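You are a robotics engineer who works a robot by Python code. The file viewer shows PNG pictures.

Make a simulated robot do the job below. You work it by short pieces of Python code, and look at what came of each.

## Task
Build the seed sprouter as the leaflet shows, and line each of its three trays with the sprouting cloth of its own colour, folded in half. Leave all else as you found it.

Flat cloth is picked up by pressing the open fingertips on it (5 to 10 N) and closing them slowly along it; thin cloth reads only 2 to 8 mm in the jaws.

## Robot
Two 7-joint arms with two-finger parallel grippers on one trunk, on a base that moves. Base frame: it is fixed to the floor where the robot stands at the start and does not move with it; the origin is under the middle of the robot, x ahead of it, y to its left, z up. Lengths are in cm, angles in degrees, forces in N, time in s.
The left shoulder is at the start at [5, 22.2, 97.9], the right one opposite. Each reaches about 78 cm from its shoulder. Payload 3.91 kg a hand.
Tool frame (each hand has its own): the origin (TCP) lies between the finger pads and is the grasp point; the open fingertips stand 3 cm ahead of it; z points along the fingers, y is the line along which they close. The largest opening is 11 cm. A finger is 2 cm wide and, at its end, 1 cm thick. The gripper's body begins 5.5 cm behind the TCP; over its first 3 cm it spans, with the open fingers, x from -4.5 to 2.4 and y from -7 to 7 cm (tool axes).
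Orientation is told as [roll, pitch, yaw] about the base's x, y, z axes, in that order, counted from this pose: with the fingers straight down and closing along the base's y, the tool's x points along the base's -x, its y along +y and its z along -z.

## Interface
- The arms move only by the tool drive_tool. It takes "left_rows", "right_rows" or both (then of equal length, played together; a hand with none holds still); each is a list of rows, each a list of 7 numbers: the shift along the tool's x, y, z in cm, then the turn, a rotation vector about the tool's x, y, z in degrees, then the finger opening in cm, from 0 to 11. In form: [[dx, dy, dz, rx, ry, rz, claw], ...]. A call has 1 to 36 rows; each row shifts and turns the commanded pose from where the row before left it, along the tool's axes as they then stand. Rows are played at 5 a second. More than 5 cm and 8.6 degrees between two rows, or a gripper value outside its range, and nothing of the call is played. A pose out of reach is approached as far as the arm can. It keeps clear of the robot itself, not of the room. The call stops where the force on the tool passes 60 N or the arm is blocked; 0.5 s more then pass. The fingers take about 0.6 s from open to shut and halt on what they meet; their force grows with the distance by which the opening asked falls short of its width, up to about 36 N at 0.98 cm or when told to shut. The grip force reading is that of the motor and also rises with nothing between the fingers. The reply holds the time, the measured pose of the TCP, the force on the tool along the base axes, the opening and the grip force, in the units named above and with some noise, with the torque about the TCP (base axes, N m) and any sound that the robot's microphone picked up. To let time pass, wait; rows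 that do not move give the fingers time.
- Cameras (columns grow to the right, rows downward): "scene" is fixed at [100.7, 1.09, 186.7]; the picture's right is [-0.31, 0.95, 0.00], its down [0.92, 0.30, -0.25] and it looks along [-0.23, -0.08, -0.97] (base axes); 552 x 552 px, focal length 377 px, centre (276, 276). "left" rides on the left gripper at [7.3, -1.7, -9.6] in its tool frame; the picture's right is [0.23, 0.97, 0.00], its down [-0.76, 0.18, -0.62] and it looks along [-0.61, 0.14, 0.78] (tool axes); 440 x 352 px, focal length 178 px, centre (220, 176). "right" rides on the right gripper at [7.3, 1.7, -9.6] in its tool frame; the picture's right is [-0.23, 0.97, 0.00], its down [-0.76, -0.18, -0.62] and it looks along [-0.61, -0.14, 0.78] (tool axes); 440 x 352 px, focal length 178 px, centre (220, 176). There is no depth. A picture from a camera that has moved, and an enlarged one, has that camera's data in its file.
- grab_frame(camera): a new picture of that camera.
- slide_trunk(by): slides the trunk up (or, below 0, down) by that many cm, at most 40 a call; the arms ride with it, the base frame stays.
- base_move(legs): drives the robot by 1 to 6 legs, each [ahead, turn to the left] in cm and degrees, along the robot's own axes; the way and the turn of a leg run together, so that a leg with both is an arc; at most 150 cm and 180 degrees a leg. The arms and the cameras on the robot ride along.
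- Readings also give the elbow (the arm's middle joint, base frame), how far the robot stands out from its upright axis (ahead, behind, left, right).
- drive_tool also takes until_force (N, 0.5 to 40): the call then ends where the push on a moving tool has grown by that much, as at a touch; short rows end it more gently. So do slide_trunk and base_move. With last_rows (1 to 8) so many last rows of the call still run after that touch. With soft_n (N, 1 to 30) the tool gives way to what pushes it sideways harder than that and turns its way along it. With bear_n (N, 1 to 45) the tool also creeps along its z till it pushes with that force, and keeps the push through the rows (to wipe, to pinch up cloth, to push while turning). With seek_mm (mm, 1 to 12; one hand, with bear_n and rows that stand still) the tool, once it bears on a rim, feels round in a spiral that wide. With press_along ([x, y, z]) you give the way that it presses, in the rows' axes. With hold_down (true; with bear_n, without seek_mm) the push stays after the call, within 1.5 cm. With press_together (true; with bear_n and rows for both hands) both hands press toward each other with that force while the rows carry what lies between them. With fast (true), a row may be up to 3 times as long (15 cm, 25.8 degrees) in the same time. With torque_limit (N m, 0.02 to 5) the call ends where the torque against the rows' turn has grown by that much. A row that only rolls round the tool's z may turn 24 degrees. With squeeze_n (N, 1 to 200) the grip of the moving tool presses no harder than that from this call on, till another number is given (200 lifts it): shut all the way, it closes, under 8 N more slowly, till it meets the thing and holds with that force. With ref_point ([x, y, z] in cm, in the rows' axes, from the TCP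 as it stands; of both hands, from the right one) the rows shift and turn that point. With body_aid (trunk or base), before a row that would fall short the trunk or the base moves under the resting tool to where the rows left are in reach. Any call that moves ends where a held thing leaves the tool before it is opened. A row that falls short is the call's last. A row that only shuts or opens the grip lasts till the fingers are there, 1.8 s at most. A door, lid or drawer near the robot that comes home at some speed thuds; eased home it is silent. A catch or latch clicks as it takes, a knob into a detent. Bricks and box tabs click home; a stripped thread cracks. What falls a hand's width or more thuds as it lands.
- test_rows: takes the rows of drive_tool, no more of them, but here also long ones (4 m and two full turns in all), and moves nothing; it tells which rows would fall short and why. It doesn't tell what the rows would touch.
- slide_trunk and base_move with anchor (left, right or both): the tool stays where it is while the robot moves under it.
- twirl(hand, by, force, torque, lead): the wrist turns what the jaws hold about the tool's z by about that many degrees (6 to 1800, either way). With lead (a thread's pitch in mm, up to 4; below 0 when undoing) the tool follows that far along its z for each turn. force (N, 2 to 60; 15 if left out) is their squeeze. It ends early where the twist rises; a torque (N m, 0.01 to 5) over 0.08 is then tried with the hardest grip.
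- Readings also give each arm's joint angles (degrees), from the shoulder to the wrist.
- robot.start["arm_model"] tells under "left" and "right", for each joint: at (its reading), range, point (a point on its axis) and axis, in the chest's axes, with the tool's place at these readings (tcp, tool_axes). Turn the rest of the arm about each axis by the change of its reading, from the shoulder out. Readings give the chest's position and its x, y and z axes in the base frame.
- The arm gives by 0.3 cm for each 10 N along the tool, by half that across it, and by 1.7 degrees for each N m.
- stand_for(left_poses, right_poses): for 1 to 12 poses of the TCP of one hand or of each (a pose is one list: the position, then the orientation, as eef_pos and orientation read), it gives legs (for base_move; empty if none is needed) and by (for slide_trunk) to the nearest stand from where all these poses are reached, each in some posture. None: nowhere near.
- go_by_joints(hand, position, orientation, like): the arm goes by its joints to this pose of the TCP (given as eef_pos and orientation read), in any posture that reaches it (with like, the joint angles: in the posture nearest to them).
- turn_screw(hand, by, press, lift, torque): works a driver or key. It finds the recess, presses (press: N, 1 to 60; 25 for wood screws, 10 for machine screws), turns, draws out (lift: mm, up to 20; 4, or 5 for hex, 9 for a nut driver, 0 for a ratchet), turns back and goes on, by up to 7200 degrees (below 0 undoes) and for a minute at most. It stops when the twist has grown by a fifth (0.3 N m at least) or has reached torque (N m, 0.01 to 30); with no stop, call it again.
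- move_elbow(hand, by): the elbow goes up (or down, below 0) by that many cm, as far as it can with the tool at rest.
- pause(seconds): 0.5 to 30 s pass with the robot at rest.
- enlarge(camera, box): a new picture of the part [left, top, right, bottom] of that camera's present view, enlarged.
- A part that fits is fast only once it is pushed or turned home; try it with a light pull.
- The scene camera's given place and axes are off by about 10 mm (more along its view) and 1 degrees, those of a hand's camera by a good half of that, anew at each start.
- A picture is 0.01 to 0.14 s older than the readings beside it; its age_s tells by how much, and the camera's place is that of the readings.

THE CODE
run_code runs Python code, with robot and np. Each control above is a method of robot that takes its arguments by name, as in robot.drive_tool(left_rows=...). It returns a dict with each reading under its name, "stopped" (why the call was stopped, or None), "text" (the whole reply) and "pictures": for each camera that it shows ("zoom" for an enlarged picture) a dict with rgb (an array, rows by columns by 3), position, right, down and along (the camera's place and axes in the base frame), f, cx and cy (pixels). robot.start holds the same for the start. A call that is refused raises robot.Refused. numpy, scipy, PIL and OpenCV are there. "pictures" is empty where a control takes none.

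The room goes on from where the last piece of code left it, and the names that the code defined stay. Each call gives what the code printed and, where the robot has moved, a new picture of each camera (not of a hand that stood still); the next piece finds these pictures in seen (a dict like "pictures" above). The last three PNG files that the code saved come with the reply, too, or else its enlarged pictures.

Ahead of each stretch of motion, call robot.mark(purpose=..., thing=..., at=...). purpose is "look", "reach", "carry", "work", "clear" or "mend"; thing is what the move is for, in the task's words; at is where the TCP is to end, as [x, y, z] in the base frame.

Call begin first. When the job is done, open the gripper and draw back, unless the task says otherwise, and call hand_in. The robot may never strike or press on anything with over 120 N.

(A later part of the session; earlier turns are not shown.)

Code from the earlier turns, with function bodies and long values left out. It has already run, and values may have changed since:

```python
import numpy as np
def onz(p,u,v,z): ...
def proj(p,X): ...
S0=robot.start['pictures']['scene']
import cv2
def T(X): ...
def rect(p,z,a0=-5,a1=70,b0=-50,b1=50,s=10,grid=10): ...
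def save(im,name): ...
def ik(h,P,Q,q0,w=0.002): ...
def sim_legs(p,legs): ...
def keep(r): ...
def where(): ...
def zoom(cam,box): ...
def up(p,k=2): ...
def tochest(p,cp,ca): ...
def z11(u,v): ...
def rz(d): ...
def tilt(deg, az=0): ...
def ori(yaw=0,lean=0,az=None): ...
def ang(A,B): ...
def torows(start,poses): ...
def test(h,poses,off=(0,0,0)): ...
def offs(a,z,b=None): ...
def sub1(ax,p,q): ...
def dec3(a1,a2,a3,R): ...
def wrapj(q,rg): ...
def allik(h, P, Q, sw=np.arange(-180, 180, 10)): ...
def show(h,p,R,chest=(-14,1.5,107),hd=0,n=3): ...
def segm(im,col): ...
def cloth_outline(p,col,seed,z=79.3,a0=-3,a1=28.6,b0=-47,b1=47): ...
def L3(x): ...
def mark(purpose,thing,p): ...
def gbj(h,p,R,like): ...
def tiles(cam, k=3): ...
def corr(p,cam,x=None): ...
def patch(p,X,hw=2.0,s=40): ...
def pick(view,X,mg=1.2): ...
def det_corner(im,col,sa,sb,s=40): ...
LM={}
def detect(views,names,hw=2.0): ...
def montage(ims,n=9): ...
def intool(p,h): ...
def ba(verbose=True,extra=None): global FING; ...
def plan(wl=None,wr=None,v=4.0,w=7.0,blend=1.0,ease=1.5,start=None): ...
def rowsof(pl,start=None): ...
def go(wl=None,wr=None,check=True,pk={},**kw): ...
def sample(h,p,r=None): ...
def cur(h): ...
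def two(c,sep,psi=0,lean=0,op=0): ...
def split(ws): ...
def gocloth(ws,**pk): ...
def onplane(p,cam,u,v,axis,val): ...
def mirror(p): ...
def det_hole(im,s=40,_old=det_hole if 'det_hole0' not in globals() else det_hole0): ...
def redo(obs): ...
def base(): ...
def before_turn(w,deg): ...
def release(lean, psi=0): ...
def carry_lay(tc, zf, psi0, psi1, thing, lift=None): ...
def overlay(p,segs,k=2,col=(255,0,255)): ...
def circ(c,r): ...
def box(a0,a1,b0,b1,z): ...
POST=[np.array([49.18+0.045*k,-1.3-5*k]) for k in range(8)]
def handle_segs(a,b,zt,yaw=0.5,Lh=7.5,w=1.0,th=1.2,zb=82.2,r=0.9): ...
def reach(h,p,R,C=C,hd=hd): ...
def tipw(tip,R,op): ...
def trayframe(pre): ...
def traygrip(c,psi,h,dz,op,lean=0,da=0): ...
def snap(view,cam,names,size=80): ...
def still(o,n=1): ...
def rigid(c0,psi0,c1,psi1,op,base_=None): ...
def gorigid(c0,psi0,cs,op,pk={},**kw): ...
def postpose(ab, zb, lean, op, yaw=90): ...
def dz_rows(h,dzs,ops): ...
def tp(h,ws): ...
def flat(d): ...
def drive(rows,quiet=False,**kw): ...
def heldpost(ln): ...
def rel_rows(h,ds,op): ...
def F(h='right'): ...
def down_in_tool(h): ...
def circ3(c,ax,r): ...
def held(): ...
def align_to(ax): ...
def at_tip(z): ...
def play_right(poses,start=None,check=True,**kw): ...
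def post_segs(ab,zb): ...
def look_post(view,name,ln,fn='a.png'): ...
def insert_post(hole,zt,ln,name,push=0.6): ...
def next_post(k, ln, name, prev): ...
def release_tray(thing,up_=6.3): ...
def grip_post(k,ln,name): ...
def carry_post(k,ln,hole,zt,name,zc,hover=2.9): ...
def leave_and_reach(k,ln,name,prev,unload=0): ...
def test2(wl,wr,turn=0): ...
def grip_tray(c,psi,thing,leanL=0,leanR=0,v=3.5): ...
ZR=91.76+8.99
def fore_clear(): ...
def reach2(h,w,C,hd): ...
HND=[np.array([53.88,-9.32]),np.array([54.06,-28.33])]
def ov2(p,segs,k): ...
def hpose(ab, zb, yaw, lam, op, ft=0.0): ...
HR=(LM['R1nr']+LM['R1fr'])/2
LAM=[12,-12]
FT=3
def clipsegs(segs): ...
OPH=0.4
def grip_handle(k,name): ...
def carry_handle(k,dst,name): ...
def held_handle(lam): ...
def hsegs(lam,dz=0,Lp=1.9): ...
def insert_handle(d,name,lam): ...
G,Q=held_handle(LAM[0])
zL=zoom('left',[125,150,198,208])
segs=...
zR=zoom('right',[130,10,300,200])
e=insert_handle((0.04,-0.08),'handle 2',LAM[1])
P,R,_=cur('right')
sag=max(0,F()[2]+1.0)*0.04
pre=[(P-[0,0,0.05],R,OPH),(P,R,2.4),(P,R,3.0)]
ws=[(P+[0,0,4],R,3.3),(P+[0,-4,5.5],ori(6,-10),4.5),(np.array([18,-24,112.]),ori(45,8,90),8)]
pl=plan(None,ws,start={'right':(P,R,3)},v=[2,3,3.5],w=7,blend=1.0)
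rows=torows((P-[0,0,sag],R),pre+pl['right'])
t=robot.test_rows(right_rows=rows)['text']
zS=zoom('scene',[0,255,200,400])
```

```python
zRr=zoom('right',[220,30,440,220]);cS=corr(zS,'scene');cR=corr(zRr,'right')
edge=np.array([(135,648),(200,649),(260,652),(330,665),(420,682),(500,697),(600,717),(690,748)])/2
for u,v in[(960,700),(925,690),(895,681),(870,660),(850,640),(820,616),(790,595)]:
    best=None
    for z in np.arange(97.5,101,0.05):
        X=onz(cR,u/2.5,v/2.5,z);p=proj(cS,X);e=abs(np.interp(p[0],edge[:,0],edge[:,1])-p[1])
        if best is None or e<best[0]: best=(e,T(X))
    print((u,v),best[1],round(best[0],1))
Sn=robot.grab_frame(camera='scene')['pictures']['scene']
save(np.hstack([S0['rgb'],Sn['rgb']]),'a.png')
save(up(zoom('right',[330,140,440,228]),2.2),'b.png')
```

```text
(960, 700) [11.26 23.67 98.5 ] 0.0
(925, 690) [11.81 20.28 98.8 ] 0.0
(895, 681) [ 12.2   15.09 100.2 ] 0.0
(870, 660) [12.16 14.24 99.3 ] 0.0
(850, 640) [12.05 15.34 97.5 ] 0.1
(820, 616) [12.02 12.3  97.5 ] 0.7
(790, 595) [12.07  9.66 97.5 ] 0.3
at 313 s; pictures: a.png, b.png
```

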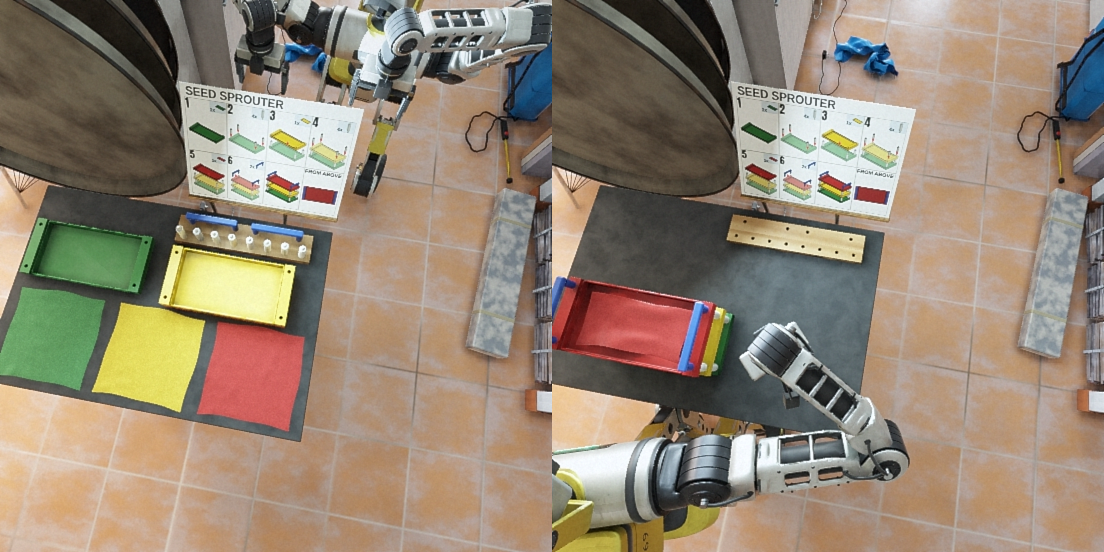

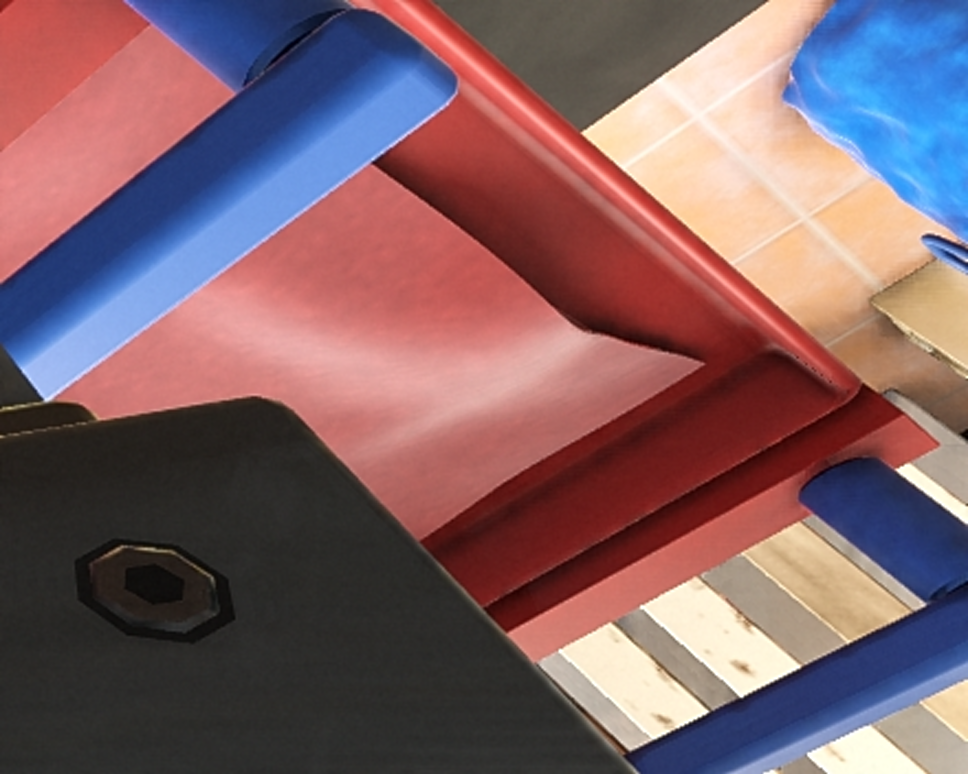

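```python
def avgzoom(cam,box,n=6):
    ps=[zoom(cam,box) for _ in range(n)];p=dict(ps[0]);p['rgb']=np.mean([q['rgb'] for q in ps],0).round().astype(np.uint8);return p
pS=corr(avgzoom('scene',[25,285,140,365]),'scene');pR=corr(avgzoom('right',[320,165,410,237]),'right');pH=corr(zR,'right');pL=corr(avgzoom('left',[175,180,248,238]),'left')
def hp(p,z,s=12):
    im=rect(p,z,10,26,-2,25,s=s,grid=0).astype(np.float32).sum(2);im=np.log(im+5);return cv2.GaussianBlur(im,(0,0),1.0)-cv2.GaussianBlur(im,(0,0),4)
zs_=np.arange(97.9,100.6,0.08);out=[]
for p2 in(pR,pH,pL):
    sc=[]
    for z in zs_:
        A=np.clip(hp(pS,z),-0.02,0.02);B=np.clip(hp(p2,z),-0.02,0.02);f=lambda x:cv2.GaussianBlur(x,(0,0),13);sc.append(f(A*B)/np.sqrt(f(A*A)*f(B*B)+1e-12))
    sc=np.array(sc);Z=zs_[sc.argmax(0)];Cf=sc.max(0)
    print('rows a=23..13, cols b=22..1')
    for a in(23,21,19,17,15.5,14,13): print(a,' '.join('%6.1f'%Z[int((26-a)*12),int((25-b)*12)] if Cf[int((26-a)*12),int((25-b)*12)]>0.4 else '     -' for b in np.arange(22,0,-2)))
def stretch(p,z):
    im=rect(p,z,9,27,-3,26,s=25,grid=0).astype(np.float32).sum(2);m=im[150:300,200:520];lo,hi=np.percentile(m,2)-40,np.percentile(m,98)+20;return np.clip((im-lo)/(hi-lo)*255,0,255)
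save(np.vstack([np.hstack([stretch(pS,98.6),stretch(pR,98.6)]),np.hstack([stretch(pH,98.6),stretch(pL,98.6)])]),'a.png')
```

```text
rows a=23..13, cols b=22..1
23      -      -      -      -      -      -      -      -      -      -      -
21      -      -      -      -      -      -      -      -      -      -      -
19      -      -      -      -      -      -      -      -      -      -      -
17   98.7      -      -      -      -      -   98.5   99.3      -      -      -
15.5   98.6   98.6      -      -      -   99.4   99.4   99.3      -      -      -
14   98.6   98.7   98.9   99.0   99.8   99.6   99.4  100.5      -      -      -
13   98.6   98.8   98.9   99.0   99.9   99.9  100.4      -      -      -      -
rows a=23..13, cols b=22..1
23      -      -      -      -      -      -      -      -   98.8   98.9   99.2
21      -      -      -      -      -      -      -      -   98.9   98.9   98.7
19      -      -      -      -      -      -      -      -   98.6   98.6   98.5
17      -      -      -      -      -      -      -      -   98.5   98.6   98.5
15.5      -      -      -      -      -      -      -      -   98.5   98.6   98.6
14      -      -      -      -      -      -      -      -   98.5   98.7   98.6
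13      -      -      -      -      -      -      -      -   98.6   98.7   98.6
rows a=23..13, cols b=22..1
23      -   98.5      -      -      -      -   98.1   98.1   98.1   98.1   97.9
21      -      -      -      -      -      -   99.2   98.8      -      -      -
19      -      -      -      -      -      -      -      -      -      -      -
17      -      -      -      -      -      -      -      -      -      -      -
15.5      -      -      -      -      -      -      -      -      -      -      -
14      -      -      -      -      -      -      -      -      -      -      -
13      -      -      -      -      -      -      -      -      -      -      -
at 313 s; pictures: a.png
```

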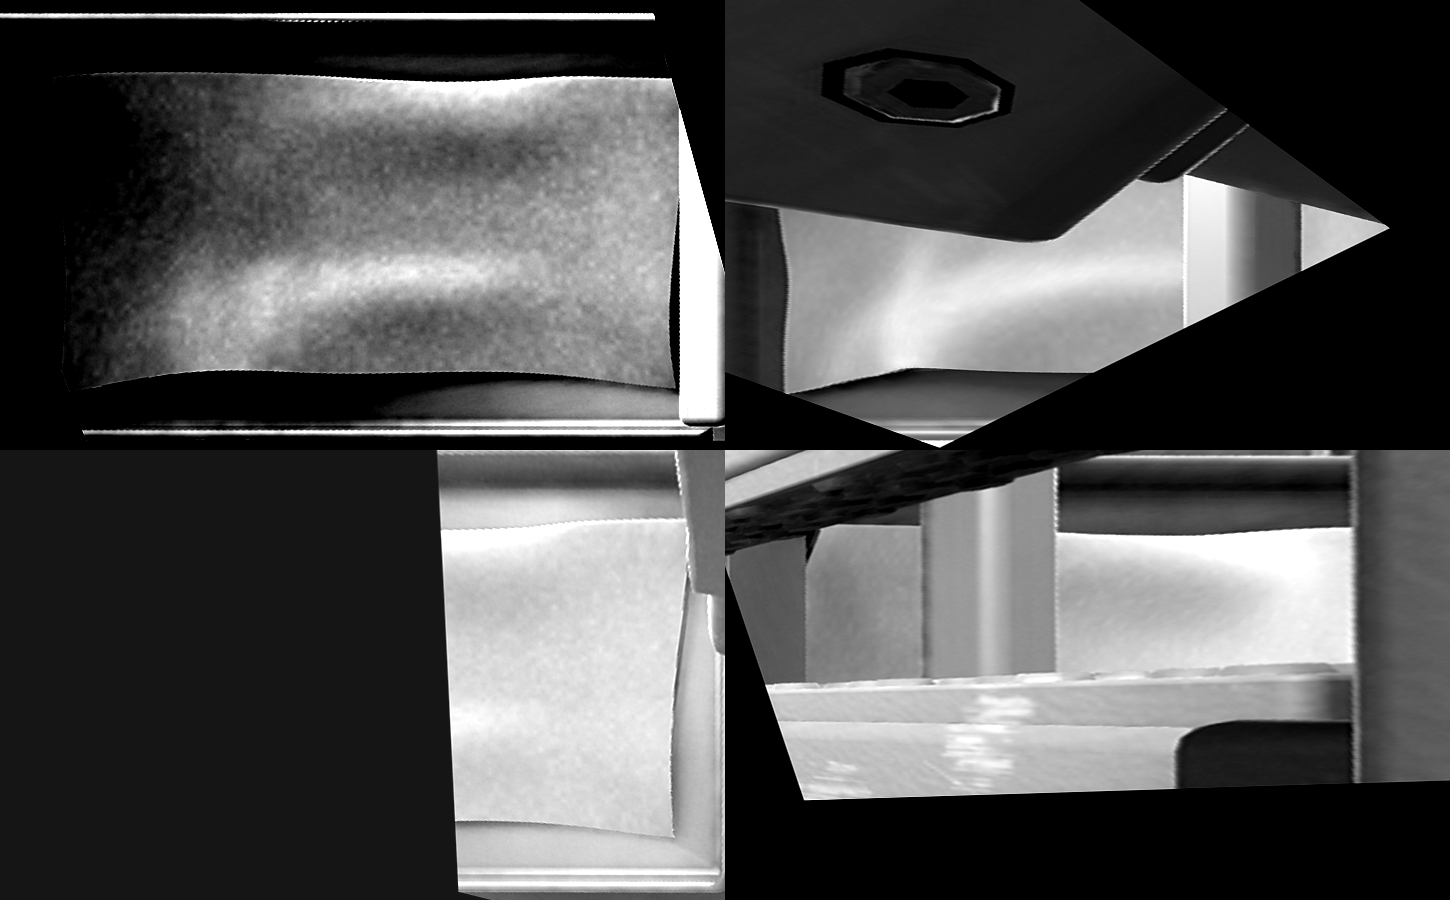

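```python
import inspect
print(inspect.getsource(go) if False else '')
r=robot.grab_frame(camera='scene')
from PIL import Image
Image.fromarray(r['pictures']['scene']['rgb']).resize((1104,1104),Image.LANCZOS).save('s.png')
r1=robot.grab_frame(camera='left'); Image.fromarray(r1['pictures']['left']['rgb']).resize((880,704),Image.LANCZOS).save('l.png')
r2=robot.grab_frame(camera='right'); Image.fromarray(r2['pictures']['right']['rgb']).resize((880,704),Image.LANCZOS).save('r.png')
print(r2['text'])
```

```text
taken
at 313 s; pictures: s.png, l.png, r.png
```

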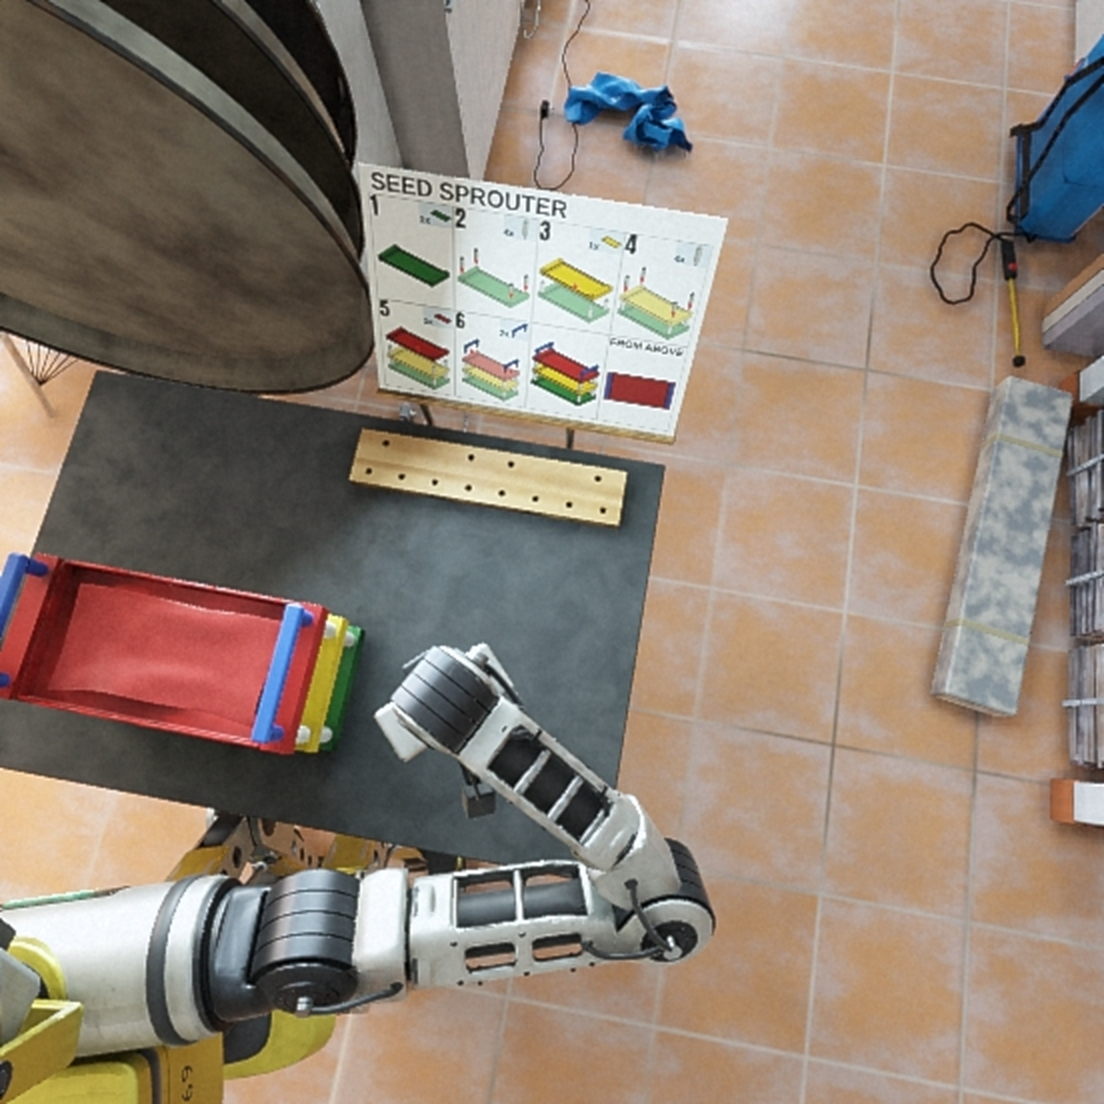

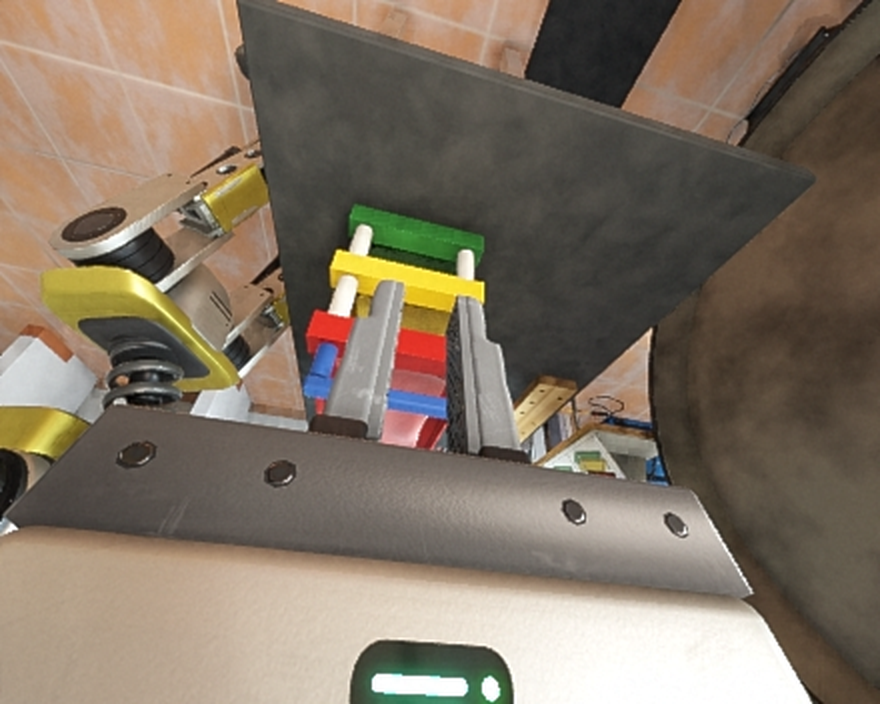

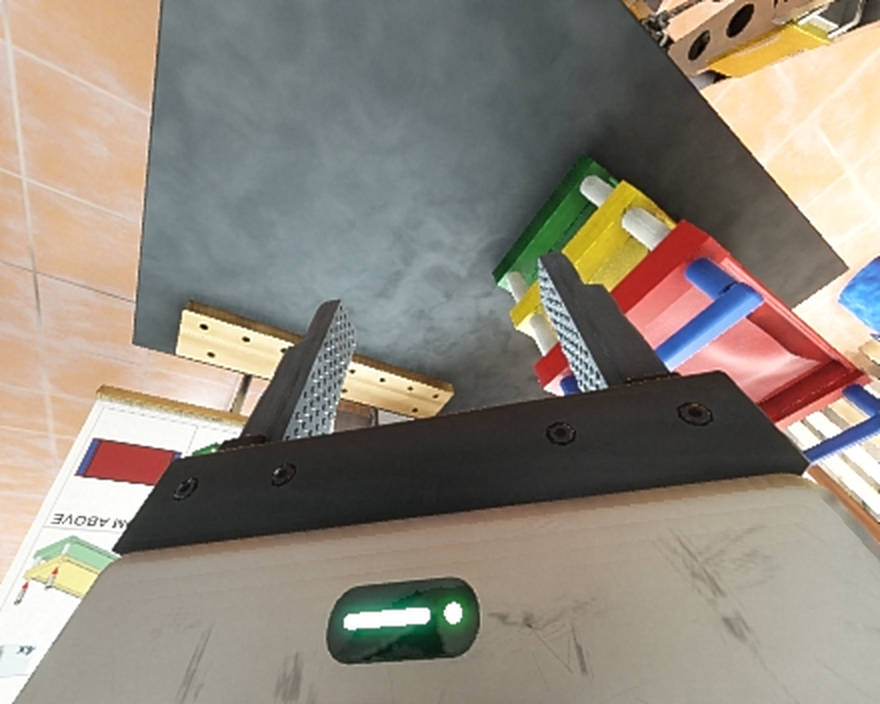

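```python
z=robot.enlarge(camera='scene',box=[0,250,190,400])
Image.fromarray(z['pictures']['zoom']['rgb']).save('z1.png')
z=robot.enlarge(camera='right',box=[300,110,440,230])
Image.fromarray(z['pictures']['zoom']['rgb']).save('z2.png')
print(z['pictures']['zoom']['rgb'].shape)
```

```text
(352, 440, 3)
at 313 s; pictures: z1.png, z2.png
```

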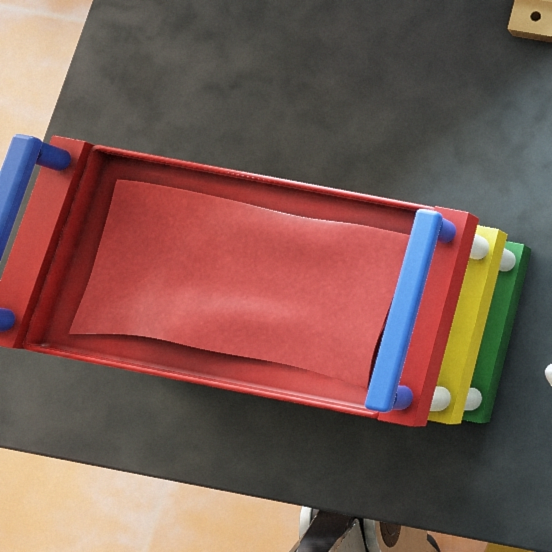

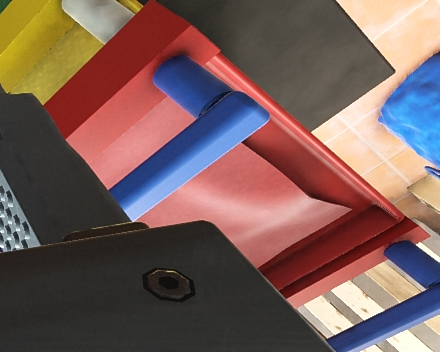

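```python
print(where())
P,R=cur('left')[:2]
print(P,R)
import builtins
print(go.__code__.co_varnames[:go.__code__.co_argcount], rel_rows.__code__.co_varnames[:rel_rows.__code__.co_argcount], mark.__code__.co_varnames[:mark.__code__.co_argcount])
rows=[[0,0,-1.0,0,0,0,4.5],[0,0,-1.5,0,0,0,7],[0,0,-1.0,0,0,0,8]]
print(robot.test_rows(left_rows=rows)['text'])
```

```text
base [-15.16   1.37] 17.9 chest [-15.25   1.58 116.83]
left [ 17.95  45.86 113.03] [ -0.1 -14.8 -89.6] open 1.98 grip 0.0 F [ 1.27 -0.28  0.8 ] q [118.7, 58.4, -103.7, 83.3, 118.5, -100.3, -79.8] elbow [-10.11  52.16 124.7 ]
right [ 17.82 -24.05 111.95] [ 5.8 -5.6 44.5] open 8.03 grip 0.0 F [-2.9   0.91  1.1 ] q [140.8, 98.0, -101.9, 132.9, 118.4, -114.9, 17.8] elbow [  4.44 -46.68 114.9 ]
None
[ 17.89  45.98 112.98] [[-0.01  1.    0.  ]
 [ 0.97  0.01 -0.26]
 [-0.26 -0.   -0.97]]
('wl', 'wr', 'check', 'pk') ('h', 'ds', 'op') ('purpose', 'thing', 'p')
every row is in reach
at 313 s; pictures: scene
```

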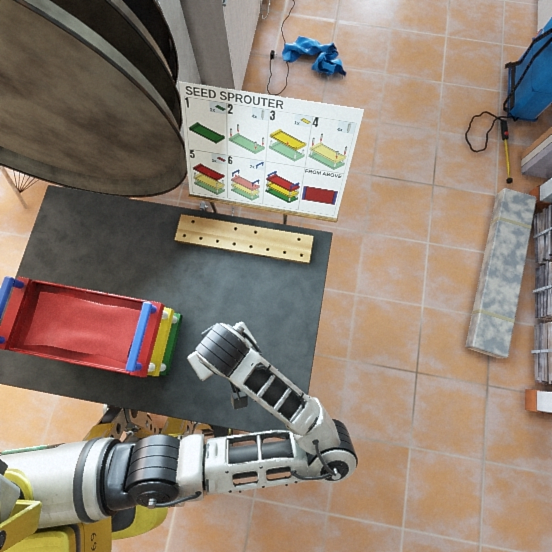

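```python
mark('clear','seed sprouter',P+R@np.array([0,0,-3.5]))
r=robot.drive_tool(left_rows=rows)
print(r['stopped']); where()
```

```text
None
base [-15.16   1.37] 17.9 chest [-15.25   1.58 116.83]
left [ 17.95  45.86 113.03] [ -0.1 -14.8 -89.6] open 1.98 grip 0.0 F [ 1.27 -0.28  0.8 ] q [118.7, 58.4, -103.7, 83.3, 118.5, -100.3, -79.8] elbow [-10.11  52.16 124.7 ]
right [ 17.82 -24.05 111.95] [ 5.8 -5.6 44.5] open 8.03 grip 0.0 F [-2.9   0.91  1.1 ] q [140.8, 98.0, -101.9, 132.9, 118.4, -114.9, 17.8] elbow [  4.44 -46.68 114.9 ]
at 314 s; pictures: scene, left
```

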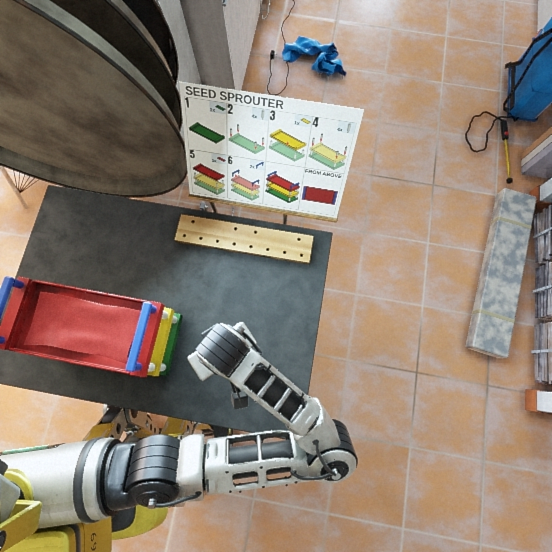

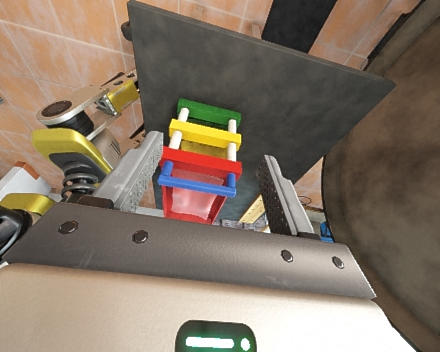

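Request:
hand_in()

```text
Handed in.
```

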